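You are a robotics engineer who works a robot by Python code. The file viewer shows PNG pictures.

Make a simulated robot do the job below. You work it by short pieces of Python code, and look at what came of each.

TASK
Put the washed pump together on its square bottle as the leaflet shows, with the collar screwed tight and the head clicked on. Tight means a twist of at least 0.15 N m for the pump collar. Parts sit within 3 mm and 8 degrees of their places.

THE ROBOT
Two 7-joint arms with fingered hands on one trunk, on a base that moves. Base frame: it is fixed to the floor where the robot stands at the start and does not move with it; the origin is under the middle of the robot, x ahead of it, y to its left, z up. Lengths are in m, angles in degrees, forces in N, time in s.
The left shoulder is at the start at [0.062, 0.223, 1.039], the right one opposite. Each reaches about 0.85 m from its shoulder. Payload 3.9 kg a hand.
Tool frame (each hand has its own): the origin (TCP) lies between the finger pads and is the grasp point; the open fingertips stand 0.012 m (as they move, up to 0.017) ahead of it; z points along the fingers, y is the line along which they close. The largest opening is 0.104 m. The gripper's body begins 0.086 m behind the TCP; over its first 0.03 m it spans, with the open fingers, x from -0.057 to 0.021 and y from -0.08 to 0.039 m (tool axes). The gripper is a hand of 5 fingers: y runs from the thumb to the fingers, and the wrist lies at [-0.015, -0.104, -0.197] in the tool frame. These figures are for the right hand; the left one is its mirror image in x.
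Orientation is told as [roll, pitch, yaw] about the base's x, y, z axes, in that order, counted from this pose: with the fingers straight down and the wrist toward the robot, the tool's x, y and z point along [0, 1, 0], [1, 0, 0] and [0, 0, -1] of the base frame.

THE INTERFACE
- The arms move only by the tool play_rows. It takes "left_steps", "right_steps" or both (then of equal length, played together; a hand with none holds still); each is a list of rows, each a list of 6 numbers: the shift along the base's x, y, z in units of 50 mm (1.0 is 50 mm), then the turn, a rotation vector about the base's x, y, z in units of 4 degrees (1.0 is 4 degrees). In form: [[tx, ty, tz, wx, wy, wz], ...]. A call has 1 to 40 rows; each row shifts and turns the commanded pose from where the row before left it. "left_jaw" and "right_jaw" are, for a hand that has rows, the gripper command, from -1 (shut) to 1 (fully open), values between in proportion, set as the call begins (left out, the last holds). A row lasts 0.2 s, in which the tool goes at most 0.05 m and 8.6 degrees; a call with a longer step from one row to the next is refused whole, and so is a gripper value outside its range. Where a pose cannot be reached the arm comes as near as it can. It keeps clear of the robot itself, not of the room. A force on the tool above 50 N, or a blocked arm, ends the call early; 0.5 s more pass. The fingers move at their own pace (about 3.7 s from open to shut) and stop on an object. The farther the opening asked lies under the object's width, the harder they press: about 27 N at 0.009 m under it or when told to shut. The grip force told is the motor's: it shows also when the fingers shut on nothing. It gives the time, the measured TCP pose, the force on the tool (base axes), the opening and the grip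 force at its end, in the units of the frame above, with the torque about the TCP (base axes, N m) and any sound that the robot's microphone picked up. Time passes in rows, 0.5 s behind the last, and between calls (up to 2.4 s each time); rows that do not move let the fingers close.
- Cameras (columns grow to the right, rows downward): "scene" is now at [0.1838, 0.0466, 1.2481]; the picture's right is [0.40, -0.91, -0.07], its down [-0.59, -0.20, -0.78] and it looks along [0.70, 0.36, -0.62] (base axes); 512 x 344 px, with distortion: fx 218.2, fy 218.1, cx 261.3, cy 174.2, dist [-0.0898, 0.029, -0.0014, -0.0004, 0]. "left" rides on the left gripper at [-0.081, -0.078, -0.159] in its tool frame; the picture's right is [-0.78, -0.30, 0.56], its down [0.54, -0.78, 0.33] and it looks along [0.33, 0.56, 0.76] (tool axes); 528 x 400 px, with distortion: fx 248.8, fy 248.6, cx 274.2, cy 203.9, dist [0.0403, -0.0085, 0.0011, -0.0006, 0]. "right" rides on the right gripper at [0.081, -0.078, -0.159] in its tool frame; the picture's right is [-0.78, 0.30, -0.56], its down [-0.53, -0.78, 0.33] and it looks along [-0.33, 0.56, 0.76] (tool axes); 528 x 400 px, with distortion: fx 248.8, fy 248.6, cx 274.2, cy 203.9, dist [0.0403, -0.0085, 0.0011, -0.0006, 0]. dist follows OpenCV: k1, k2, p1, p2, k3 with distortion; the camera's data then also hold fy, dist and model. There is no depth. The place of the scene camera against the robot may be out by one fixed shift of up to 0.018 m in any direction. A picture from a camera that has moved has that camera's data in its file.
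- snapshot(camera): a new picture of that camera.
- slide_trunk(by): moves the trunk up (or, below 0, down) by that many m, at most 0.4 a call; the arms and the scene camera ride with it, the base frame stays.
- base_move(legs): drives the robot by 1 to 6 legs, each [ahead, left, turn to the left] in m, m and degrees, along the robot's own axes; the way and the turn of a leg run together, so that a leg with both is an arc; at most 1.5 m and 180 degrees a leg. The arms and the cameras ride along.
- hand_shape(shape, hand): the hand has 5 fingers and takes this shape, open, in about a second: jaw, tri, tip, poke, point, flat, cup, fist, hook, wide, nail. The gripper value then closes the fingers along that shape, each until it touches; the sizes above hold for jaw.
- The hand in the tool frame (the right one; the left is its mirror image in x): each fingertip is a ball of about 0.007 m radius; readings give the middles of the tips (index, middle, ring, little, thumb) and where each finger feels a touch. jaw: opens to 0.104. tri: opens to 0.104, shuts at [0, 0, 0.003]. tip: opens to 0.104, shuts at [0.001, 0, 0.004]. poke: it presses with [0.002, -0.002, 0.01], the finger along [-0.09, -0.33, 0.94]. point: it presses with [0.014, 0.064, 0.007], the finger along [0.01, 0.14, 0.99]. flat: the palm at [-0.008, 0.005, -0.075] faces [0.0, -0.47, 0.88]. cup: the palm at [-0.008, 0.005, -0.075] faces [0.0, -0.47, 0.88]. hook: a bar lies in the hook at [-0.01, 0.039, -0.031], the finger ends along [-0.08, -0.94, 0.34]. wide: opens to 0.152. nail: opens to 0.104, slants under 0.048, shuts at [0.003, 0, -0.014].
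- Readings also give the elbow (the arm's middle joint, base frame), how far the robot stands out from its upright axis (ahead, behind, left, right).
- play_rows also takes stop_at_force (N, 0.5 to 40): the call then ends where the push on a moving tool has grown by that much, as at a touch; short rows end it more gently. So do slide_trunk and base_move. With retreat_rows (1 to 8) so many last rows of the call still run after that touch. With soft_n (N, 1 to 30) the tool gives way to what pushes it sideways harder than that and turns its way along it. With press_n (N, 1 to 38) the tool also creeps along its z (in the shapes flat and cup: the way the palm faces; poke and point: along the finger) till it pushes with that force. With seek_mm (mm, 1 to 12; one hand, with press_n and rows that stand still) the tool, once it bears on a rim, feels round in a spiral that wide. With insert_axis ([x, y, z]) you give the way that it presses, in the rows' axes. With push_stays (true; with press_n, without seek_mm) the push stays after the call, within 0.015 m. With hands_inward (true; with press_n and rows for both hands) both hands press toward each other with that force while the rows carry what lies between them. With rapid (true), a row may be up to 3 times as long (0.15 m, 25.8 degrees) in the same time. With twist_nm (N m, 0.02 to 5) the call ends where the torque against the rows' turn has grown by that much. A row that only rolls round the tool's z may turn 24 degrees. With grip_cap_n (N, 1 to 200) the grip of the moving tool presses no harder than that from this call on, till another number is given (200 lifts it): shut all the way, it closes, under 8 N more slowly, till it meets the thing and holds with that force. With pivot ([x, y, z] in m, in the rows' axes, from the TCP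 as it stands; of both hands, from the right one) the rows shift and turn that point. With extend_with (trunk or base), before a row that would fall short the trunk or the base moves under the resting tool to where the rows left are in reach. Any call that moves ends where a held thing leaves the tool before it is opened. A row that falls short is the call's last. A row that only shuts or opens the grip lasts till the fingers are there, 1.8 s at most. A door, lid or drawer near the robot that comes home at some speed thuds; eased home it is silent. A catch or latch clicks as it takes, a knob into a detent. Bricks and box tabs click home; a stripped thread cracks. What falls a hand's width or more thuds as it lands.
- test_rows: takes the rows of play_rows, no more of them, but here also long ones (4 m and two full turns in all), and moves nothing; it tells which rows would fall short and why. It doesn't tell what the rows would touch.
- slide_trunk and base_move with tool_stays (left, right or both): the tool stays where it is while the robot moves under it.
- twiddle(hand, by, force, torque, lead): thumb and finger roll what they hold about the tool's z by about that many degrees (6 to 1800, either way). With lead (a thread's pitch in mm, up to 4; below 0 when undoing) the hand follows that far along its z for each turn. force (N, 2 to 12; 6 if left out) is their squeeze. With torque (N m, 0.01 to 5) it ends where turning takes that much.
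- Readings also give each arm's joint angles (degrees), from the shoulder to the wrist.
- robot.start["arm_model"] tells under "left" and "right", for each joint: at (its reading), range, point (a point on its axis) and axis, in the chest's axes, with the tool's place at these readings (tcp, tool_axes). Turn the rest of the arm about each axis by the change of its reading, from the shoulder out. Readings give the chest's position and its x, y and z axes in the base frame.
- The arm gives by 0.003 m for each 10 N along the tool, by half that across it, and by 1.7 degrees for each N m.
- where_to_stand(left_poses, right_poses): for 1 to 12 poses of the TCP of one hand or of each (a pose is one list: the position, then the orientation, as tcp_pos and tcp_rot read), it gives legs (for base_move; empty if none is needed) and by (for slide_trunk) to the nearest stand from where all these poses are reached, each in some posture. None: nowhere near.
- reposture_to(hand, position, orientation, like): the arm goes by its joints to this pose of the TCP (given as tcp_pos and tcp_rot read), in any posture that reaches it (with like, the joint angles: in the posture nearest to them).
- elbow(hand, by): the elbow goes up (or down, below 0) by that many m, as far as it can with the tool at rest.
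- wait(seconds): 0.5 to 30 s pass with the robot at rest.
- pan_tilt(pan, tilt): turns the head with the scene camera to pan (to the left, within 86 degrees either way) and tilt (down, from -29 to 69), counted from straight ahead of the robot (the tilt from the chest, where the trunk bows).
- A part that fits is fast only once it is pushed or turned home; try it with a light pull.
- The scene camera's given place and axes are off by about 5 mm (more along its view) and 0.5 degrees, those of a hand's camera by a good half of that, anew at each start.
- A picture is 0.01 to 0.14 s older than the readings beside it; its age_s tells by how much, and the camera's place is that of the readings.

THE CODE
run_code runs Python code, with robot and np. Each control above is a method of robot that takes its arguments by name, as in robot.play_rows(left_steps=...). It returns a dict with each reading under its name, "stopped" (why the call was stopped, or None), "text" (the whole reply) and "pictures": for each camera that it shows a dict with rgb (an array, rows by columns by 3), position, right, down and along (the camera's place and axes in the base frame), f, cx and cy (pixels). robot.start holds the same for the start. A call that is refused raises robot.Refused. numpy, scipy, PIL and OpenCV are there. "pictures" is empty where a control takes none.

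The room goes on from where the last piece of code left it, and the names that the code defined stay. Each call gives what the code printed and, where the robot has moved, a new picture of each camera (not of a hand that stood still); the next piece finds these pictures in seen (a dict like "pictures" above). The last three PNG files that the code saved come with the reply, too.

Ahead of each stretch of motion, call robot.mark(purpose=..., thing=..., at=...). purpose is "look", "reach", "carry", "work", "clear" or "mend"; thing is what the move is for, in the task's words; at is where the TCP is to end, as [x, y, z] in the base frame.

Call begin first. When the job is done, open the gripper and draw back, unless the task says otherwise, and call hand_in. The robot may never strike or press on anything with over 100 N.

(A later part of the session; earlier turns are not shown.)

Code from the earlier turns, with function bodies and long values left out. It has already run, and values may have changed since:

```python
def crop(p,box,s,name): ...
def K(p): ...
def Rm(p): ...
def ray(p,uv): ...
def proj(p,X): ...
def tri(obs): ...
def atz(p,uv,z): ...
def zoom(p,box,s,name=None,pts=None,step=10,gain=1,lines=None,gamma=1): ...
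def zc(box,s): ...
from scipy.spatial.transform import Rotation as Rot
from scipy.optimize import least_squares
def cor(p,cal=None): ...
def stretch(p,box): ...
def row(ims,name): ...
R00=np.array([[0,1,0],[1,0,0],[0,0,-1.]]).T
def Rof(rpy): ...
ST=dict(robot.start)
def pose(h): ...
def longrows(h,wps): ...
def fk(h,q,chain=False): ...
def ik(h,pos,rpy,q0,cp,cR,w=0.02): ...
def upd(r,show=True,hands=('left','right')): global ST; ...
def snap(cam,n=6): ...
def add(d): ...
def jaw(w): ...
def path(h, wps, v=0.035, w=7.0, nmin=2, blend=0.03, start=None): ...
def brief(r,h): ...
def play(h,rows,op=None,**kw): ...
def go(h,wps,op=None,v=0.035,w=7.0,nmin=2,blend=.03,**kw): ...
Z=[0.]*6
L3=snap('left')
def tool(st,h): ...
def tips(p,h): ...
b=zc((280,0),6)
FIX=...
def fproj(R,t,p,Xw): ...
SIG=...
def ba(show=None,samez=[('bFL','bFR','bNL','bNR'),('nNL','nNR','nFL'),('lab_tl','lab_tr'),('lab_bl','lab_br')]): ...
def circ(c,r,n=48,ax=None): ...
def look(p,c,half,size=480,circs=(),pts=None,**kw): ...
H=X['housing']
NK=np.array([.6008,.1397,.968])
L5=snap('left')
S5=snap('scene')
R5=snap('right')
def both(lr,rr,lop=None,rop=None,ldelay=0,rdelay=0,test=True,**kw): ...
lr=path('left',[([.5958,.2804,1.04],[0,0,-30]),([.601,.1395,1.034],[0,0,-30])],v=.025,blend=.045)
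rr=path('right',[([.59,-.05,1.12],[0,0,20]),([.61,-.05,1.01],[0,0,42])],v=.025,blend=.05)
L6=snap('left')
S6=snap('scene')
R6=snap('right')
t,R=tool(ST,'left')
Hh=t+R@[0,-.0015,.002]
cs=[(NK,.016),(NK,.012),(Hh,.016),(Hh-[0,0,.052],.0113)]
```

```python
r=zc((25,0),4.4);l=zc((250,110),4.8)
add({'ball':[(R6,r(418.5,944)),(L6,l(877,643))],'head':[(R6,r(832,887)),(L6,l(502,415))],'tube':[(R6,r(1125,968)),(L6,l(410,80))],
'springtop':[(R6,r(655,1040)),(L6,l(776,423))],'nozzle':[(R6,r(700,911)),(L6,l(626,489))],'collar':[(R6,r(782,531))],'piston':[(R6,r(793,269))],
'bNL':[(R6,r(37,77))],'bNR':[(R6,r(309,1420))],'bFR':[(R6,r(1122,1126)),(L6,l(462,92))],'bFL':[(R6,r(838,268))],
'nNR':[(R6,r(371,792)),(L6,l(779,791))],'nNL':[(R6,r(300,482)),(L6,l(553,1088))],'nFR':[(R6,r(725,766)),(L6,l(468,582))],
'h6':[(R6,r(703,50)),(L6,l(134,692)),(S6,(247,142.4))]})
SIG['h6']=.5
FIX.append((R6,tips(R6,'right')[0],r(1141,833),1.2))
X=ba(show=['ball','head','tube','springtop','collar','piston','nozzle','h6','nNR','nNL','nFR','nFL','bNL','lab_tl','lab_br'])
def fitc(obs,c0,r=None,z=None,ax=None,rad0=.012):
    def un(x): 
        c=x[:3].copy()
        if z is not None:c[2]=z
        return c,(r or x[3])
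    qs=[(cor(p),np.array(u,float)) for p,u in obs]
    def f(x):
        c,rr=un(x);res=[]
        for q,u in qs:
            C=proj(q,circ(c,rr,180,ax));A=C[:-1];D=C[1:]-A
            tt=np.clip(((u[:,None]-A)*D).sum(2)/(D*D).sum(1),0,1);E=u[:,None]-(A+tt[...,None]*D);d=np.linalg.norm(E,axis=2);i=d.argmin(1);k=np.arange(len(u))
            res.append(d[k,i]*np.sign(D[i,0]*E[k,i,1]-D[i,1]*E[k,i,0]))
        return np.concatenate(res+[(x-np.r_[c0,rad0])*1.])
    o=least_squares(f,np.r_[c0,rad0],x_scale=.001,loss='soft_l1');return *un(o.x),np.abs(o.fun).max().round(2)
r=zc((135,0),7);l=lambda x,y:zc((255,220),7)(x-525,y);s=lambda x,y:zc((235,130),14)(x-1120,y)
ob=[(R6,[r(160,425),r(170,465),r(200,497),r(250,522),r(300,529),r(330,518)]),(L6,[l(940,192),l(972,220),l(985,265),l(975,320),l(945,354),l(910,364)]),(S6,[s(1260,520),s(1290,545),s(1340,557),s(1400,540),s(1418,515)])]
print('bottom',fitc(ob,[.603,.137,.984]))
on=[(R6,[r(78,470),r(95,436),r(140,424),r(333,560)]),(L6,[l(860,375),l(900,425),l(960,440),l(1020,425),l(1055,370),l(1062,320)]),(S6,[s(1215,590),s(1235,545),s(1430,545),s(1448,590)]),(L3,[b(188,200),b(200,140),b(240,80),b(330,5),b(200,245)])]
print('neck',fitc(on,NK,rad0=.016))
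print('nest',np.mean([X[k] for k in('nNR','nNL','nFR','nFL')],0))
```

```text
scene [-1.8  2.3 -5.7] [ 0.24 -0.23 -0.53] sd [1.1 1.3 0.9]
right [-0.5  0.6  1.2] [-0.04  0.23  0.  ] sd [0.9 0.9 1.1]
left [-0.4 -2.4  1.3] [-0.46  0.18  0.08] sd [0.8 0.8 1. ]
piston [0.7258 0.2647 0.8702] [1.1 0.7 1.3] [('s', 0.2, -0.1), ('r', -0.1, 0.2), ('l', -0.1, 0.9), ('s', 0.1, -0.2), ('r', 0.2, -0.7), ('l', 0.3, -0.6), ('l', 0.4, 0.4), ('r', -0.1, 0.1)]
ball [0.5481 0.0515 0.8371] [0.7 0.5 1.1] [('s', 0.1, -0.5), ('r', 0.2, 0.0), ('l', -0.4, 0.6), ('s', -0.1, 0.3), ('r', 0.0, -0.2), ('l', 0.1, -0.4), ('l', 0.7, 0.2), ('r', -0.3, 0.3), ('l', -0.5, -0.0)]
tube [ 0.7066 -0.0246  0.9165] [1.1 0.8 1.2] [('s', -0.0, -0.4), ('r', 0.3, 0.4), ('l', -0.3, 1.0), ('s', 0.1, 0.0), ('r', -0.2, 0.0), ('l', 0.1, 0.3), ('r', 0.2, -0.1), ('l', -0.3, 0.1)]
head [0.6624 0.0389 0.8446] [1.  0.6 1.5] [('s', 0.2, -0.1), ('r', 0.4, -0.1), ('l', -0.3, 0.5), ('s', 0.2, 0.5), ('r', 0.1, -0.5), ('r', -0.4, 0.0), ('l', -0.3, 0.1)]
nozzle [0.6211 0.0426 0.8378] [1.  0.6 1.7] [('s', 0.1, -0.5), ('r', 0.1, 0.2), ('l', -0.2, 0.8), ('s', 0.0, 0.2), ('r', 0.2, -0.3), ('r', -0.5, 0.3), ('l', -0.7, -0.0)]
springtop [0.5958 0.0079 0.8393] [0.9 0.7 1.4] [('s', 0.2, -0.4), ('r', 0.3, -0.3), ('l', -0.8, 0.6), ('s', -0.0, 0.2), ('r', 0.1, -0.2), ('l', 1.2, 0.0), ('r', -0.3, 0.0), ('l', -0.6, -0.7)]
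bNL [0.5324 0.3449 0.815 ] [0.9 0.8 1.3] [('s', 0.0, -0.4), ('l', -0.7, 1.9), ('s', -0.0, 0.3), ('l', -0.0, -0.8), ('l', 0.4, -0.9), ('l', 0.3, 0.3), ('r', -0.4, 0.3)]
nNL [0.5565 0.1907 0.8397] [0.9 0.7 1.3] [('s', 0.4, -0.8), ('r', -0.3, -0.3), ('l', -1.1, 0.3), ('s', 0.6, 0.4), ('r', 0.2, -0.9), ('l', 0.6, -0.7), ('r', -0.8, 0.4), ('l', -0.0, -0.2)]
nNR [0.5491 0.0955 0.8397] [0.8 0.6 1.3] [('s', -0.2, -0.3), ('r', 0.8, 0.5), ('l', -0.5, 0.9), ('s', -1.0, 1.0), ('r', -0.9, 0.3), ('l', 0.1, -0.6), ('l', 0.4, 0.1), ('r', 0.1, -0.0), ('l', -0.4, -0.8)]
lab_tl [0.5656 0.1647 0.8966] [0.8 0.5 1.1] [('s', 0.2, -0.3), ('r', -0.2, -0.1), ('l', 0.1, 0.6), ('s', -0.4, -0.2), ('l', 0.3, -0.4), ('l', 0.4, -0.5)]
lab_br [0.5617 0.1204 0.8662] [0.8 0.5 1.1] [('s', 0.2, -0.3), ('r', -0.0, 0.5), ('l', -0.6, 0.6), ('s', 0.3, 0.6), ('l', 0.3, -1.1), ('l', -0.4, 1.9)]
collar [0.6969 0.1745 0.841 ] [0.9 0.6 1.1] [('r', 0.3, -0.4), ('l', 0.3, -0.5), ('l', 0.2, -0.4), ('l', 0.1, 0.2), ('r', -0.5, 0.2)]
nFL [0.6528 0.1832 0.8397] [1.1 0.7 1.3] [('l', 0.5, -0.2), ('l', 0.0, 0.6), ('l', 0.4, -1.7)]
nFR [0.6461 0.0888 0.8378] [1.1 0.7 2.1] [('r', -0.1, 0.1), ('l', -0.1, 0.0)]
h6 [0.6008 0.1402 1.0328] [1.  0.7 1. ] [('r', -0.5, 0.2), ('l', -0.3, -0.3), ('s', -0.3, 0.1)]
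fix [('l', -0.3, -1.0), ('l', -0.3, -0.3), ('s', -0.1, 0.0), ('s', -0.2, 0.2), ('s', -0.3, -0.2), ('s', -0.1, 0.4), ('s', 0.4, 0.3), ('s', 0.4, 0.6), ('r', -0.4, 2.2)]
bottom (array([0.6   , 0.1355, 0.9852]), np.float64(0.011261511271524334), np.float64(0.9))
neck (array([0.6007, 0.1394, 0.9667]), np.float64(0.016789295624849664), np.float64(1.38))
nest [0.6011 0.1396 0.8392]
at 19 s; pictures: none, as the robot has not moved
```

```python
NK=np.array([.6008,.1394,.967])
def held(h,Xw,st=None):
    t,R=tool(st or ST,h);return R.T@(np.array(Xw)-t)
def aim(h,pt_tool,axis_tool,target,Rcur=None):
    # pose that sets the held part's axis (pointing down) upright, with pt_tool at target
    Rc=Rcur or pose(h)[1];a=Rc.as_matrix()@R00@axis_tool;a=a/np.linalg.norm(a)
    Rn=Rot.align_vectors([[0,0,-1]],[a])[0]*Rc
    return np.array(target)-Rn.as_matrix()@R00@pt_tool,Rn
hb=held('left',[.6,.1355,.9852]);ht=held('left',[.6007,.1402,1.0328]);print(hb,ht)
p,Rn=aim('left',hb,hb-ht,NK+[0,0,.006]);print(p,Rn.as_euler('xyz',degrees=True))
robot.mark(purpose='carry',thing='pump housing',at=[float(p[0]),float(p[1]),0.98])
go('left',[(p,Rn)],v=.008,w=3)
L7=snap('left');S7=snap('scene');R7=snap('right')
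t,R=tool(ST,'left');print(t+R@hb,t+R@ht)
cs=[(NK,.0165),(NK,.0125),(t+R@ht,.016),(t+R@hb,.0113)]
row([look(p,NK+[0,0,.025],.045,circs=cs) for p in (L7,S7,R7)],'a.png')
row([look(p,NK+[0,0,.025],.045) for p in (L7,S7,R7)],'b.png')
```

```text
[-0.0034  0.0008  0.0493] [ 0.001  -0.0009  0.0017]
[0.6011 0.1379 1.0224] [  5.1942   2.0172 -30.2114]
t: 20.3 | left_tcp_pos: [0.6012, 0.1375, 1.0233] | left_tcp_rot: [5.4, 2.1, -30.2] | left_wrist_force: [0.2, -0.2, -0.6] | left_moment: [0.03, -0.01, 0.02] | left_opening: 0.025 | left_grasp_force: 6.2 | left_shape: tri | left_fingertips: [[-0.0095, 0.0161, 0.0042], [0.0094, 0.0196, 0.0038], [0.0251, -0.0035, -0.0653], [0.0372, -0.0053, -0.0704], [-0.0011, -0.0216, 0.0028]] | left_touch: [[-0.0071, 0.0119, 0.0028], [0.0081, 0.0143, 0.0036], -, -, [0.0007, -0.0166, 0.0019]] | left_joint angles: [117.8, 31.3, -75.1, 108.6, 82.5, -87.8, 46.5] | left joints allow a turn about the tool's z of: [130.0, -150.0] | stopped: None
[0.601  0.1392 0.9739] [0.6009 0.139  1.0217]
left box (237, 195) s 3.934
scene box (218, 131) s 8.0
right box (123, 6) s 5.0
left box (237, 195) s 3.934
scene box (218, 131) s 8.0
right box (123, 6) s 5.0
at 20 s; pictures: scene, left, a.png, b.png
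```

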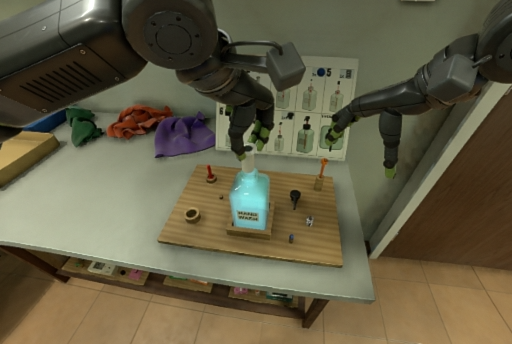

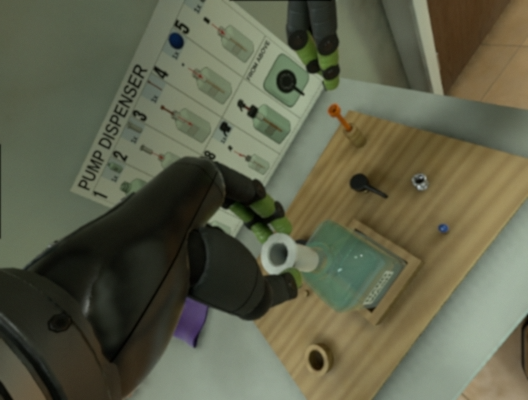

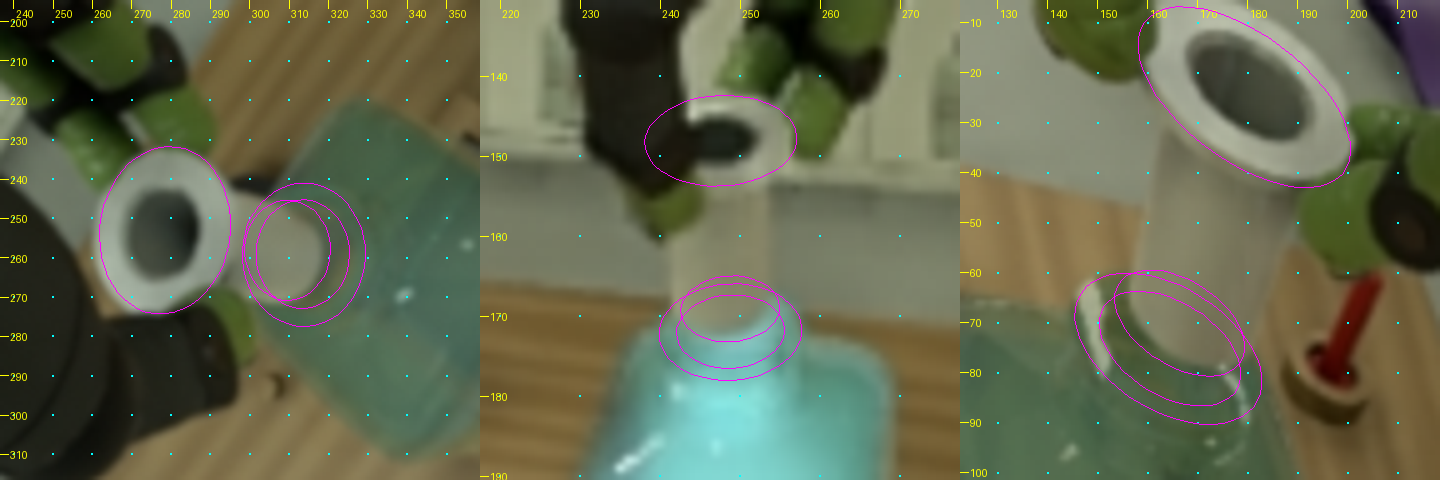

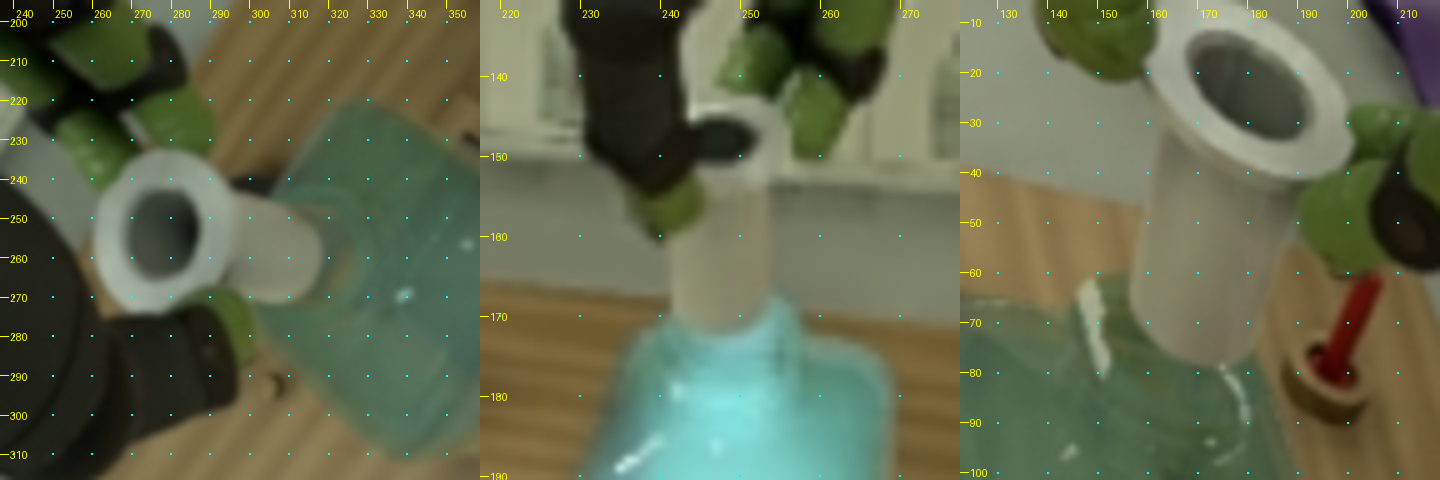

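```python
from scipy.ndimage import map_coordinates,gaussian_filter1d
def edge(p,uv,n,rad=3.,along=1.0):
    n=np.array(n,float);n/=np.linalg.norm(n);tv=np.array([-n[1],n[0]]);ss=np.arange(-rad-1,rad+1.01,.1)
    img=p['rgb'].astype(float);prof=0
    for a in(-along,0,along):
        P_=np.array(uv)+ss[:,None]*n+a*tv
        prof=prof+np.stack([map_coordinates(img[...,k],[P_[:,1],P_[:,0]],order=1) for k in range(3)],1)/3
    g=np.linalg.norm(gaussian_filter1d(prof,6,axis=0,order=1,mode='nearest'),axis=1)*10;g[np.abs(ss)>rad]=0
    i=g.argmax();return np.array(uv)+ss[i]*n,g[i]
def sil(q,A,B,r,ts):
    A=np.array(A);B=np.array(B);a=(B-A)/np.linalg.norm(B-A);w=q['position']-A;w=w-a*(w@a);d=np.linalg.norm(w);w/=d;n=np.cross(a,w);out=[]
    for sg in(1,-1):
        off=r*(w*r/d+sg*n*np.sqrt(1-(r/d)**2));out.append(proj(q,A+np.outer(ts,B-A)+off))
    return out
def fitcyl(views,A,B,r,rad=3,fixr=False,vertical=False,it=2):
    A=np.array(A,float);B=np.array(B,float)
    for k in range(it):
        E=[]
        for p,t0,t1 in views:
            q=cor(p)
            for L in sil(q,A,B,r,np.linspace(t0,t1,8)):
                d=L[-1]-L[0]
                for uv in L:
                    e,g=edge(p,uv,[-d[1],d[0]],rad=(rad if k==0 else min(rad,2))*(.6 if p['cam']=='scene' else 1))
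                    if g>2.5:E.append((p,e,*ray(q,e)))
        O=np.array([e[2] for e in E]);D=np.array([e[3] for e in E])
        def un(x): return np.r_[x[:2],A[2]],np.r_[x[:2] if vertical else x[2:4],B[2]],(r if fixr else x[4])
        x0=np.r_[A[:2],B[:2],r]
        def f(x):
            a,b_,rr=un(x);n=np.cross(D,b_-a);n/=np.linalg.norm(n,axis=1)[:,None]
            return np.r_[(np.abs(((O-a)*n).sum(1))-rr)/np.linalg.norm(O-a,axis=1)*250,(x-x0)*30]
        o=least_squares(f,x0,loss='cauchy',f_scale=.4,x_scale=.001);A,B,r=un(o.x)
    print('cyl',A,B,round(r,4),'n',len(E),'med res',np.median(np.abs(o.fun[:-5])).round(2))
    ims=[]
    for p,_,_ in views:
        q=cor(p);U=proj(q,[A,B]);c=U.mean(0);hp=int(np.abs(U[0]-U[1]).max()/2+r*1300+8);box=(int(c[0])-hp,int(c[1])-hp,int(c[0])+hp,int(c[1])+hp)
        ims.append(zoom(p,box,240/hp,pts=[e[1] for e in E if e[0] is p],lines=[proj(q,circ(A,r,ax=A-B)),proj(q,circ(B,r,ax=A-B))]))
    row(ims,'c.png');return A,B,r
A,B,rr=fitcyl([(L7,.7,.9),(S7,.6,.9),(R7,.35,.9)],t+R@ht,t+R@hb+[.001,.001,0],.0113)
```

```text
cyl [0.6031 0.1401 1.0217] [0.6038 0.1416 0.9739] 0.0113 n 48 med res 0.1
at 20 s; pictures: c.png
```

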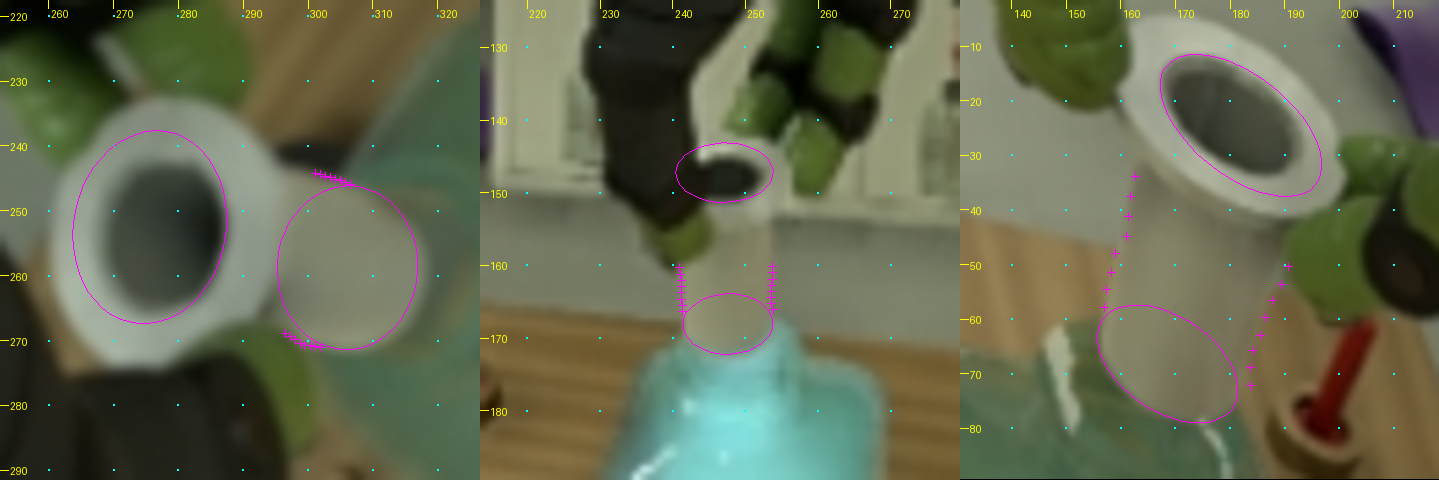

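```python
hb=held('left',[.6034,.1413,.9739]);ht=held('left',[.6022,.1398,1.0217])
p,Rn=aim('left',hb,hb-ht,NK+[0,0,.004]);print(p,Rn.as_euler('xyz',degrees=True))
go('left',[(p,Rn),(p-[0,0,.041],Rn)],v=.004,w=1.2,blend=.001,stop_at_force=2.5)
L8=snap('left');S8=snap('scene');R8=snap('right')
t,R=tool(ST,'left');print(t+R@hb,t+R@ht)
cs=[(NK,.0165),(t+R@ht,.016)]
row([look(p,NK+[0,0,.01],.045,circs=cs) for p in (L8,S8,R8)],'a.png')
```

```text
[0.5998 0.1372 1.0205] [  3.1217   2.4368 -30.2902]
t: 23.7 | left_tcp_pos: [0.5992, 0.1377, 0.9795] | left_tcp_rot: [3.1, 2.6, -30.4] | left_wrist_force: [0.1, 0.2, 0.6] | left_moment: [-0.06, 0.0, -0.02] | left_opening: 0.025 | left_grasp_force: 6.0 | left_shape: tri | left_fingertips: [[-0.0095, 0.0161, 0.0042], [0.0094, 0.0196, 0.0038], [0.0251, -0.0035, -0.0653], [0.0372, -0.0053, -0.0704], [-0.0011, -0.0216, 0.0028]] | left_touch: [[-0.0072, 0.0123, 0.0032], [0.0083, 0.0137, 0.0027], -, -, [-0.0001, -0.0165, 0.0024]] | left_joint angles: [112.4, 33.4, -76.5, 112.6, 78.8, -84.2, 48.8] | left joints allow a turn about the tool's z of: [180.0, -160.0] | stopped: None
[0.6  0.14 0.93] [0.6002 0.1399 0.9778]
left box (208, 185) s 3.529
scene box (219, 138) s 8.276
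right box (120, 20) s 5.106
at 24 s; pictures: scene, left, a.png
```

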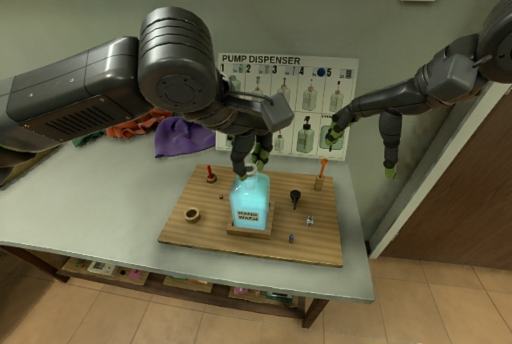

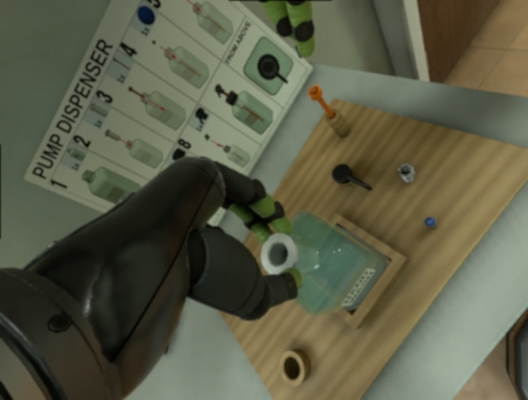

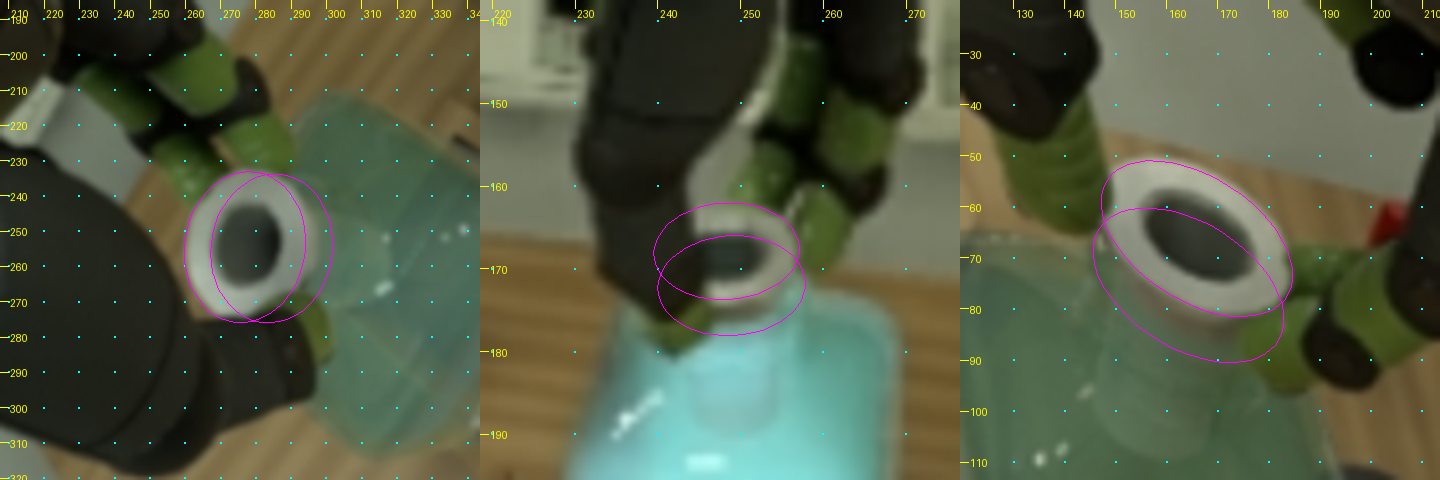

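```python
p,Rn=pose('left')
go('left',[(p+[.0004,-.0003,-.008],Rn)],v=.003,stop_at_force=2)
robot.mark(purpose='clear',thing='pump housing',at=[.70,.29,1.0])
play('left',[Z]*2,op=.044)
p,Rn=pose('left')
robot.mark(purpose='reach',thing='dip tube',at=[.7066,-.0246,.945])
brief(upd(robot.hand_shape(shape='tip',hand='right'),False),'right')
lr=path('left',[(p+[0,0,.045],Rn),([.70,.29,1.0],[0,0,-70])],v=.025,w=6,blend=.02)
rr=path('right',[([.7066,-.0246,.985],[0,0,32]),([.7066,-.0246,.95],[0,0,30])],v=.018,blend=.03)
both(lr,rr,rop=.032)
L9=snap('left');S9=snap('scene');R9=snap('right')
cs=[(NK+[0,0,.002],.016),(NK+[0,0,.002],.0085)]
row([look(p,NK,.035,circs=cs) for p in (L9,S9)]+[look(R9,X['tube'],.06,pts=tips(R9,'right'),circs=[(X['tube'],.0075)])],'a.png')
```

```text
t: 25.0 | left_tcp_pos: [0.6001, 0.1377, 0.9772] | left_tcp_rot: [3.1, 2.5, -30.2] | left_wrist_force: [0.2, -1.1, 2.5] | left_moment: [-0.04, -0.02, -0.04] | left_opening: 0.0256 | left_grasp_force: 5.9 | left_shape: tri | left_fingertips: [[-0.0095, 0.0161, 0.0042], [0.0091, 0.0182, 0.0029], [0.0251, -0.0035, -0.0653], [0.0372, -0.0053, -0.0704], [-0.0011, -0.0216, 0.0028]] | left_touch: [[-0.0076, 0.0123, 0.0017], [0.0072, 0.0142, 0.0047], -, -, [-0.0006, -0.0164, 0.002]] | left_joint angles: [112.7, 33.6, -77.5, 112.6, 78.9, -83.3, 48.8] | left joints allow a turn about the tool's z of: [180.0, -160.0] | stopped in row 4 (left hand): the force on the tool changed by as much as was asked; the commanded pose now lies on the row's line, as far along as the tool got | stopped: stopped in row 4 (left hand): the force on the tool changed by as much as was asked; the commanded pose now lies on the row's line, as far along as the tool got
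t: 26.7 | left_tcp_pos: [0.6001, 0.1377, 0.9769] | left_tcp_rot: [3.1, 2.7, -30.3] | left_wrist_force: [-0.3, 0.1, -0.1] | left_mean force: [0.08, -0.07, 0.01] | left_moment: [0.01, -0.02, 0.0] | left_opening: 0.044 | left_grasp_force: 0.0 | left_shape: tri | left_fingertips: [[-0.009, 0.029, 0.0043], [0.0087, 0.0289, 0.0027], [0.0251, -0.0072, -0.0553], [0.0367, -0.0075, -0.0629], [0.0001, -0.0303, 0.0029]] | left_joint angles: [111.7, 33.4, -76.2, 112.6, 78.3, -84.3, 48.7] | left joints allow a turn about the tool's z of: [180.0, -160.0] | stopped: None
t: 27.6 | right_tcp_pos: [0.6081, -0.0509, 1.0105] | right_tcp_rot: [0.2, 0.2, 42.1] | right_wrist_force: [-0.3, -0.1, 0.1] | right_moment: [-0.01, 0.03, 0.0] | right_opening: 0.1033 | right_grasp_force: 0.0 | right_shape: tip | right_fingertips: [[0.0011, 0.0588, 0.0026], [-0.009, -0.0041, -0.0426], [-0.0248, -0.0073, -0.05], [-0.0367, -0.0091, -0.0557], [-0.0005, -0.0593, 0.0018]] | right_joint angles: [122.7, 51.6, -85.7, 110.1, -81.4, 70.4, -159.6] | stopped: None
t: 31.3 | left_tcp_pos: [0.6996, 0.2898, 1.001] | left_tcp_rot: [-0.1, -0.6, -70.0] | left_wrist_force: [0.0, -0.3, -0.1] | left_moment: [0.0, 0.05, 0.04] | left_opening: 0.044 | left_grasp_force: 0.0 | left_shape: tri | left_fingertips: [[-0.009, 0.029, 0.0043], [0.0087, 0.0289, 0.0027], [0.0251, -0.0072, -0.0553], [0.0363, -0.0093, -0.062], [0.0001, -0.0303, 0.0029]] | left_joint angles: [103.4, 42.2, -63.6, 75.3, 106.4, -86.9, -32.9] | right_tcp_pos: [0.707, -0.0225, 0.9495] | right_tcp_rot: [-0.3, -0.2, 29.9] | right_wrist_force: [0.4, 0.2, 0.1] | right_moment: [0.02, -0.03, 0.03] | right_opening: 0.0344 | right_grasp_force: 0.1 | right_shape: tip | right_fingertips: [[0.0011, 0.0235, 0.0044], [-0.0092, -0.004, -0.0472], [-0.0253, -0.0066, -0.056], [-0.0368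, -0.0091, -0.062], [-0.0007, -0.0236, 0.0027]] | right_joint angles: [116.7, 39.8, -92.8, 95.7, -94.8, 63.3, -150.3] | left joints allow a turn about the tool's z of: [50.0, -190.0] | right joints allow a turn about the tool's z of: [150.0, -10.0] | stopped: None
left box (349, 42) s 6.316
scene box (227, 149) s 10.909
right box (168, 177) s 2.963
at 31 s; pictures: scene, right, left, a.png
```

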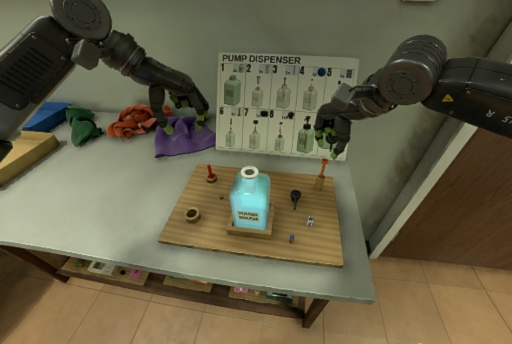

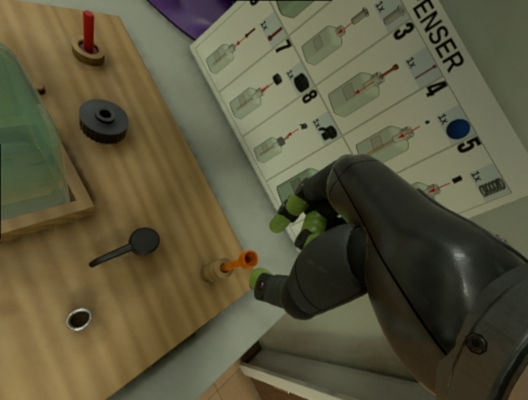

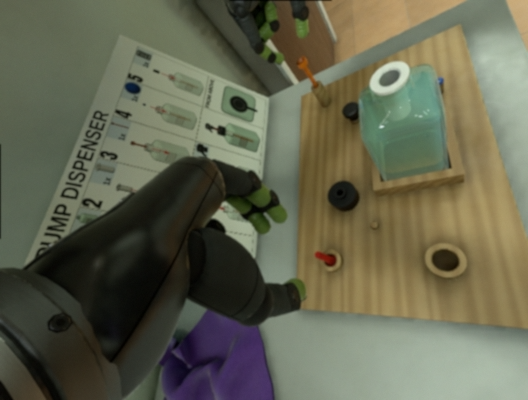

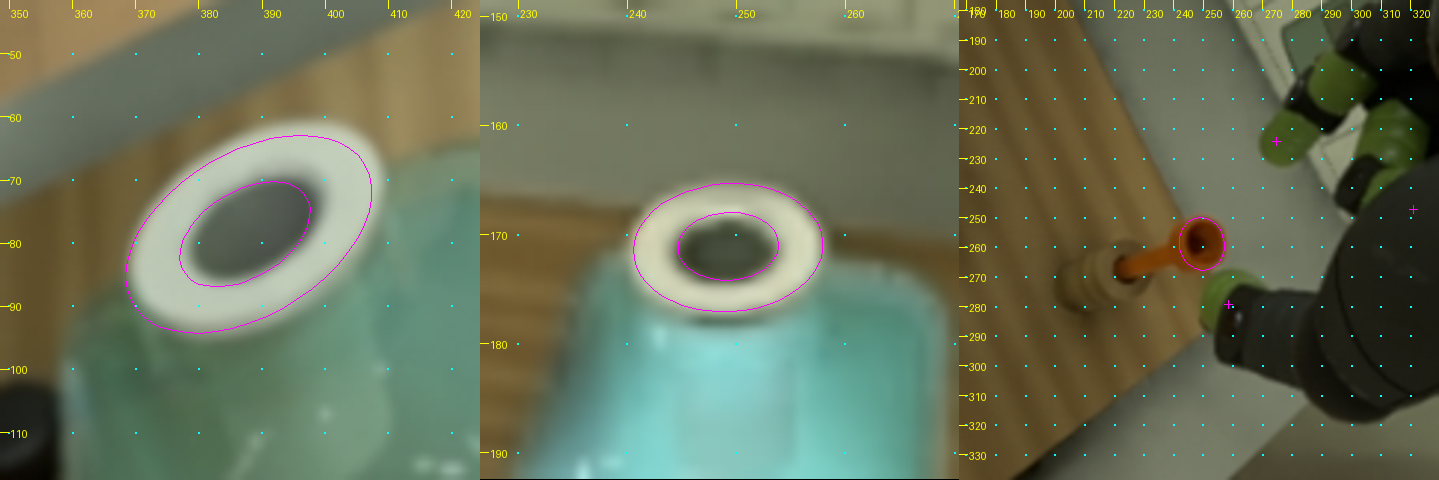

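```python
def fitring(views,c,rs,rad=2.5,z=None,show='c.png',gmin=4,half=None):
    c=np.array(c,float);rs=list(rs)
    for k in range(2):
        E=[]
        for p in views:
            q=cor(p)
            for j,r_ in enumerate(rs):
                C=proj(q,circ(c,r_,32))[:-1]
                for i in range(32):
                    d=C[(i+1)%32]-C[i-1];e,g=edge(p,C[i],[-d[1],d[0]],rad=rad*(.6 if p['cam']=='scene' else 1),along=.4)
                    if g>gmin:E.append((p,e,j,*ray(q,e)))
        O=np.array([e[3] for e in E]);D=np.array([e[4] for e in E]);J=np.array([e[2] for e in E]);x0=np.r_[c,rs]
        def f(x):
            zz=x[2] if z is None else z
            Q=O+D*((zz-O[:,2])/D[:,2])[:,None];return np.r_[(np.linalg.norm(Q[:,:2]-x[:2],axis=1)-x[3:][J])*1000,(x-x0)*30]
        o=least_squares(f,x0,loss='cauchy',f_scale=.4,x_scale=.001);c=o.x[:3];rs=o.x[3:]
        if z is not None:c[2]=z
    print('ring',c,rs,len(E),np.median(np.abs(o.fun)).round(2))
    if show: row([look(p,c,half or max(rs)*2,size=440,circs=[(c,r_) for r_ in rs]) for p in views],show)
    return c,rs
M,_=fitring([L9,S9],NK+[0,0,.002],[.016,.0087])
T=X['tube']
row([look(p,T-[0,0,.04],.055) for p in (L9,S9,R9)],'a.png')
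zoom(R9,(40,0,280,345),4,'b.png')
```

```text
ring [0.5994 0.1396 0.9695] [0.0163 0.0084] 128 0.26
left box (353, 42) s 6.286
scene box (228, 150) s 10.476
left box (278, 45) s 7.059
scene box (296, 147) s 9.6
right box (165, 201) s 3.75
at 31 s; pictures: c.png, a.png, b.png
```

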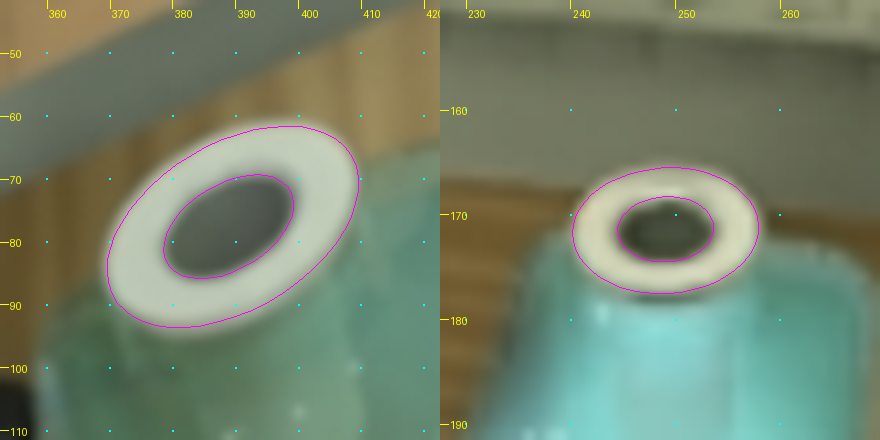

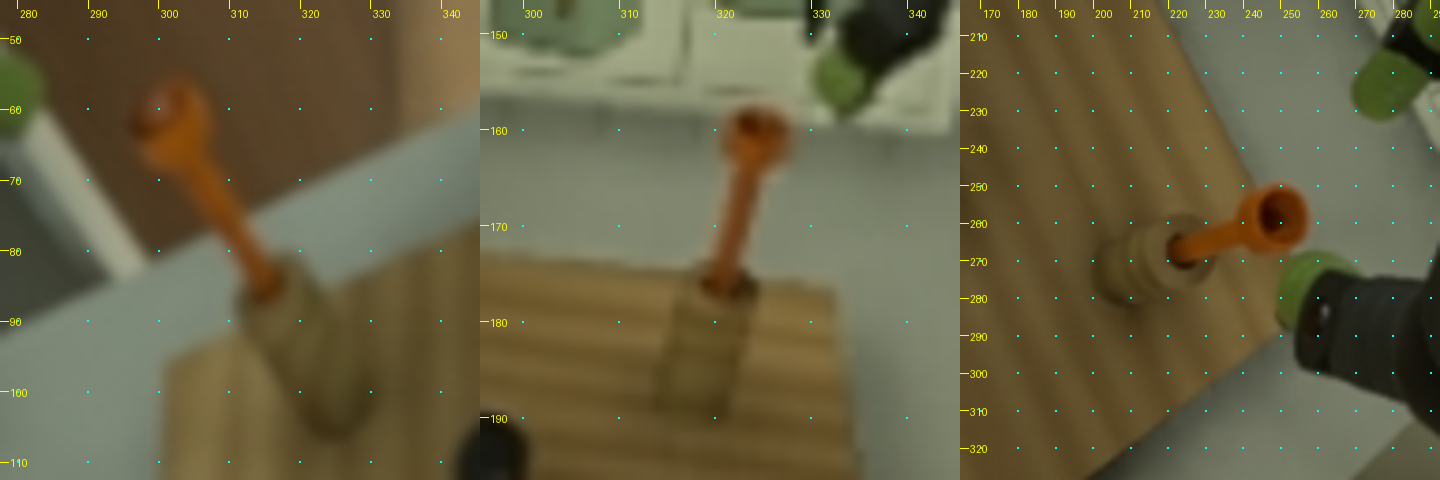

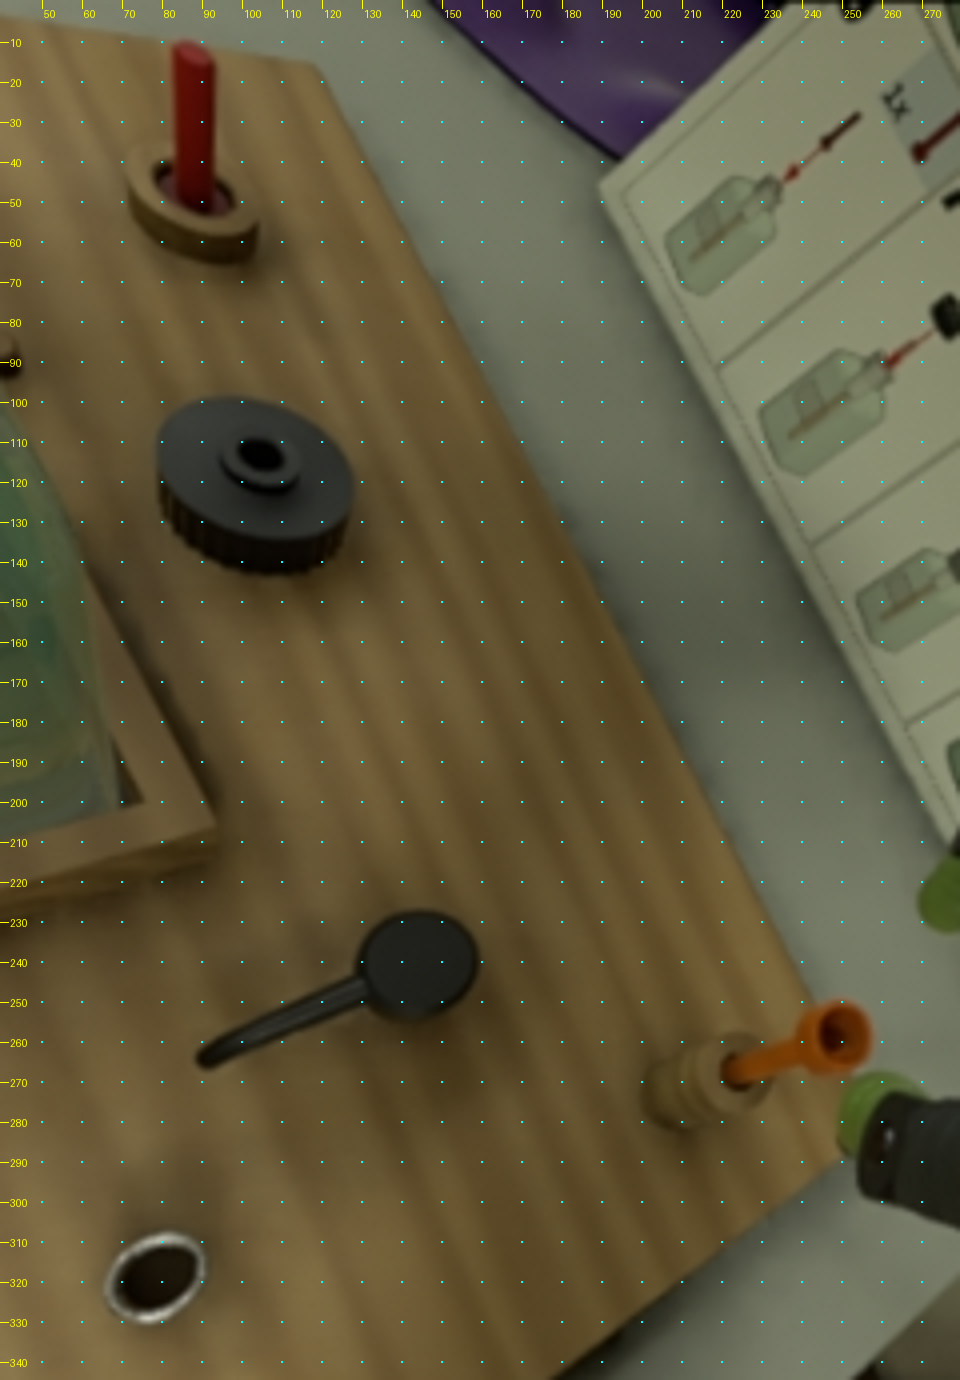

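```python
r=zc((40,0),4)
add({'tube':[(R9,r(843,1035)),(L9,(300,60.3))],'head':[(R9,r(419,964))],'springtop':[(R9,r(155.5,1277))],'collar':[(R9,r(261,454))],'piston':[(R9,r(193,54))],'bFL':[(R9,r(317,63))],'nFR':[(R9,r(221,822))],'leafBL':[(R9,r(596,185))]})
FIX.append((R9,tips(R9,'right')[0],(276,225.2),1.))
FIX.append((S9,tips(S9,'right')[4],(332.9,154.8),.8))
X=ba(show=['ball','head','tube','springtop','collar','piston'])
T=X['tube']
robot.mark(purpose='reach',thing='dip tube',at=[float(T[0]),float(T[1]),float(T[2]-.001)])
go('right',[(T+[0,0,-.001],[0,0,30])],v=.012)
L10=snap('left');S10=snap('scene');R10=snap('right')
row([look(p,T-[0,0,.005],.04,pts=tips(p,'right')[[0,4]],circs=[(T,.0075),(T-[0,0,.009],.0075)]) for p in (L10,S10,R10)],'a.png')
```

```text
scene [-1.7  2.2 -5.6] [ 0.22 -0.24 -0.55] sd [1.1 1.3 0.9]
right [-0.6  0.6  1.5] [-0.01  0.21 -0.01] sd [0.7 0.7 1. ]
left [-0.3 -2.3  1.5] [-0.48  0.2   0.07] sd [0.7 0.8 1. ]
piston [0.7258 0.2648 0.8697] [0.9 0.6 1.1] [('s', 0.2, 0.0), ('r', 0.0, 0.4), ('l', -0.1, 0.9), ('s', 0.1, -0.1), ('r', 0.3, -0.6), ('l', 0.2, -0.6), ('l', 0.4, 0.4), ('r', -0.1, 0.3), ('r', 0.1, -0.4)]
ball [0.5481 0.0516 0.8373] [0.6 0.5 1. ] [('s', 0.1, -0.5), ('r', 0.3, 0.1), ('l', -0.5, 0.6), ('s', -0.1, 0.3), ('r', 0.0, -0.1), ('l', 0.1, -0.7), ('l', 0.6, 0.2), ('r', -0.3, 0.2), ('l', -0.6, -0.1)]
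tube [ 0.7068 -0.0245  0.9166] [0.8 0.6 1.1] [('s', -0.0, -0.5), ('r', 0.4, 0.3), ('l', -0.5, 0.9), ('s', 0.1, -0.1), ('r', -0.1, -0.0), ('l', -0.1, 0.2), ('r', 0.4, -0.2), ('l', -0.6, 0.0), ('r', -0.3, 0.3), ('l', 0.7, 0.4)]
head [0.6622 0.039  0.8448] [0.8 0.5 1.2] [('s', 0.2, -0.2), ('r', 0.4, -0.1), ('l', -0.4, 0.5), ('s', 0.1, 0.5), ('r', 0.1, -0.4), ('r', -0.4, -0.0), ('l', -0.4, 0.1), ('r', -0.0, 0.0)]
springtop [0.5957 0.0083 0.8396] [0.7 0.6 1.2] [('s', 0.1, -0.5), ('r', 0.3, -0.3), ('l', -1.0, 0.5), ('s', -0.1, 0.2), ('r', 0.0, -0.1), ('l', 1.2, -0.2), ('r', -0.3, -0.2), ('l', -0.8, -0.6), ('r', 0.1, 0.2)]
collar [0.6964 0.1746 0.8414] [0.7 0.5 1. ] [('r', 0.2, -0.2), ('l', 0.3, -0.5), ('l', 0.1, -0.5), ('l', 0.1, 0.2), ('r', -0.6, -0.0), ('r', 0.1, -0.0)]
fix [('l', -0.4, -1.1), ('l', -0.4, -0.4), ('s', -0.1, -0.0), ('s', -0.2, 0.1), ('s', -0.3, -0.2), ('s', -0.1, 0.4), ('s', 0.4, 0.2), ('s', 0.4, 0.6), ('r', -0.2, 2.2), ('r', -1.3, -0.8), ('s', 0.5, 0.2)]
t: 32.8 | right_tcp_pos: [0.706, -0.0252, 0.9154] | right_tcp_rot: [0.3, 0.2, 29.9] | right_wrist_force: [-0.1, 0.0, 0.6] | right_moment: [0.02, 0.01, -0.01] | right_opening: 0.0344 | right_grasp_force: 0.0 | right_shape: tip | right_fingertips: [[0.0011, 0.0235, 0.0044], [-0.0092, -0.004, -0.0472], [-0.0253, -0.0066, -0.056], [-0.0368, -0.0091, -0.062], [-0.0007, -0.0236, 0.0027]] | right_joint angles: [113.4, 40.9, -93.9, 97.5, -97.6, 60.4, -149.0] | right joints allow a turn about the tool's z of: [160.0, -10.0] | stopped: None
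left box (276, 37) s 9.231
scene box (305, 142) s 12.632
right box (206, 190) s 4.0
at 33 s; pictures: scene, right, a.png
```

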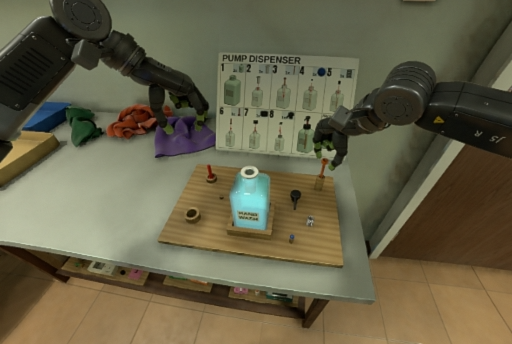

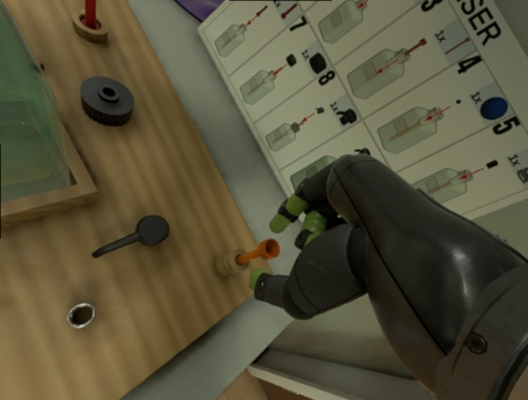

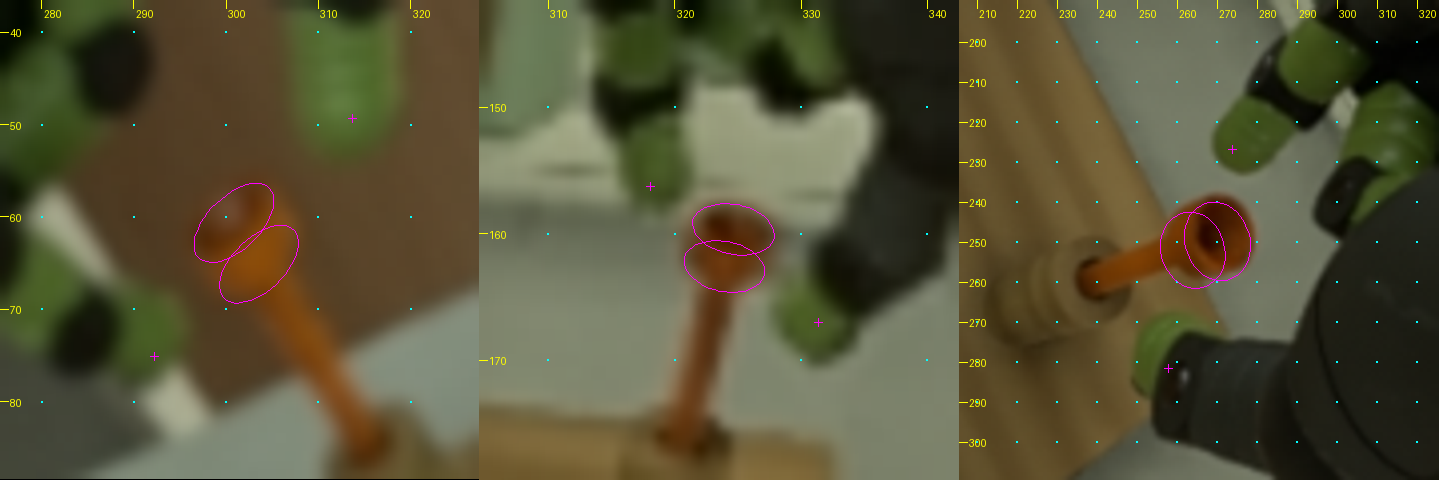

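```python
play('right',[[.0008/.05,.0006/.05,-.0005/.05,0,0,0]]+[Z]*4,op=0.0,grip_cap_n=5)
L11=snap('left');S11=snap('scene');R11=snap('right')
row([look(p,T-[0,0,.005],.04,pts=tips(p,'right')[[0,4]],circs=[(T,.0075),(T-[0,0,.009],.0075)]) for p in (L11,S11,R11)],'a.png')
```

```text
t: 34.2 | right_tcp_pos: [0.7065, -0.025, 0.9173] | right_tcp_rot: [0.3, 0.2, 30.1] | right_wrist_force: [-0.3, -0.4, -0.1] | right_mean force: [0.2, -0.08, 0.07] | right_moment: [0.0, 0.0, 0.01] | right_opening: 0.0133 | right_grasp_force: 5.5 | right_shape: tip | right_fingertips: [[0.0013, 0.0143, 0.0036], [-0.0092, -0.004, -0.0472], [-0.0253, -0.0066, -0.056], [-0.0368, -0.0091, -0.062], [-0.0005, -0.014, 0.0026]] | right_touch: [[-0.0001, 0.0076, 0.0042], -, -, -, [0.0003, -0.0073, 0.0035]] | right_joint angles: [113.4, 40.6, -93.9, 97.2, -97.6, 60.4, -149.0] | right joints allow a turn about the tool's z of: [160.0, -10.0] | stopped: None
left box (276, 37) s 9.231
scene box (305, 142) s 12.632
right box (208, 193) s 4.0
at 34 s; pictures: scene, right, a.png
```

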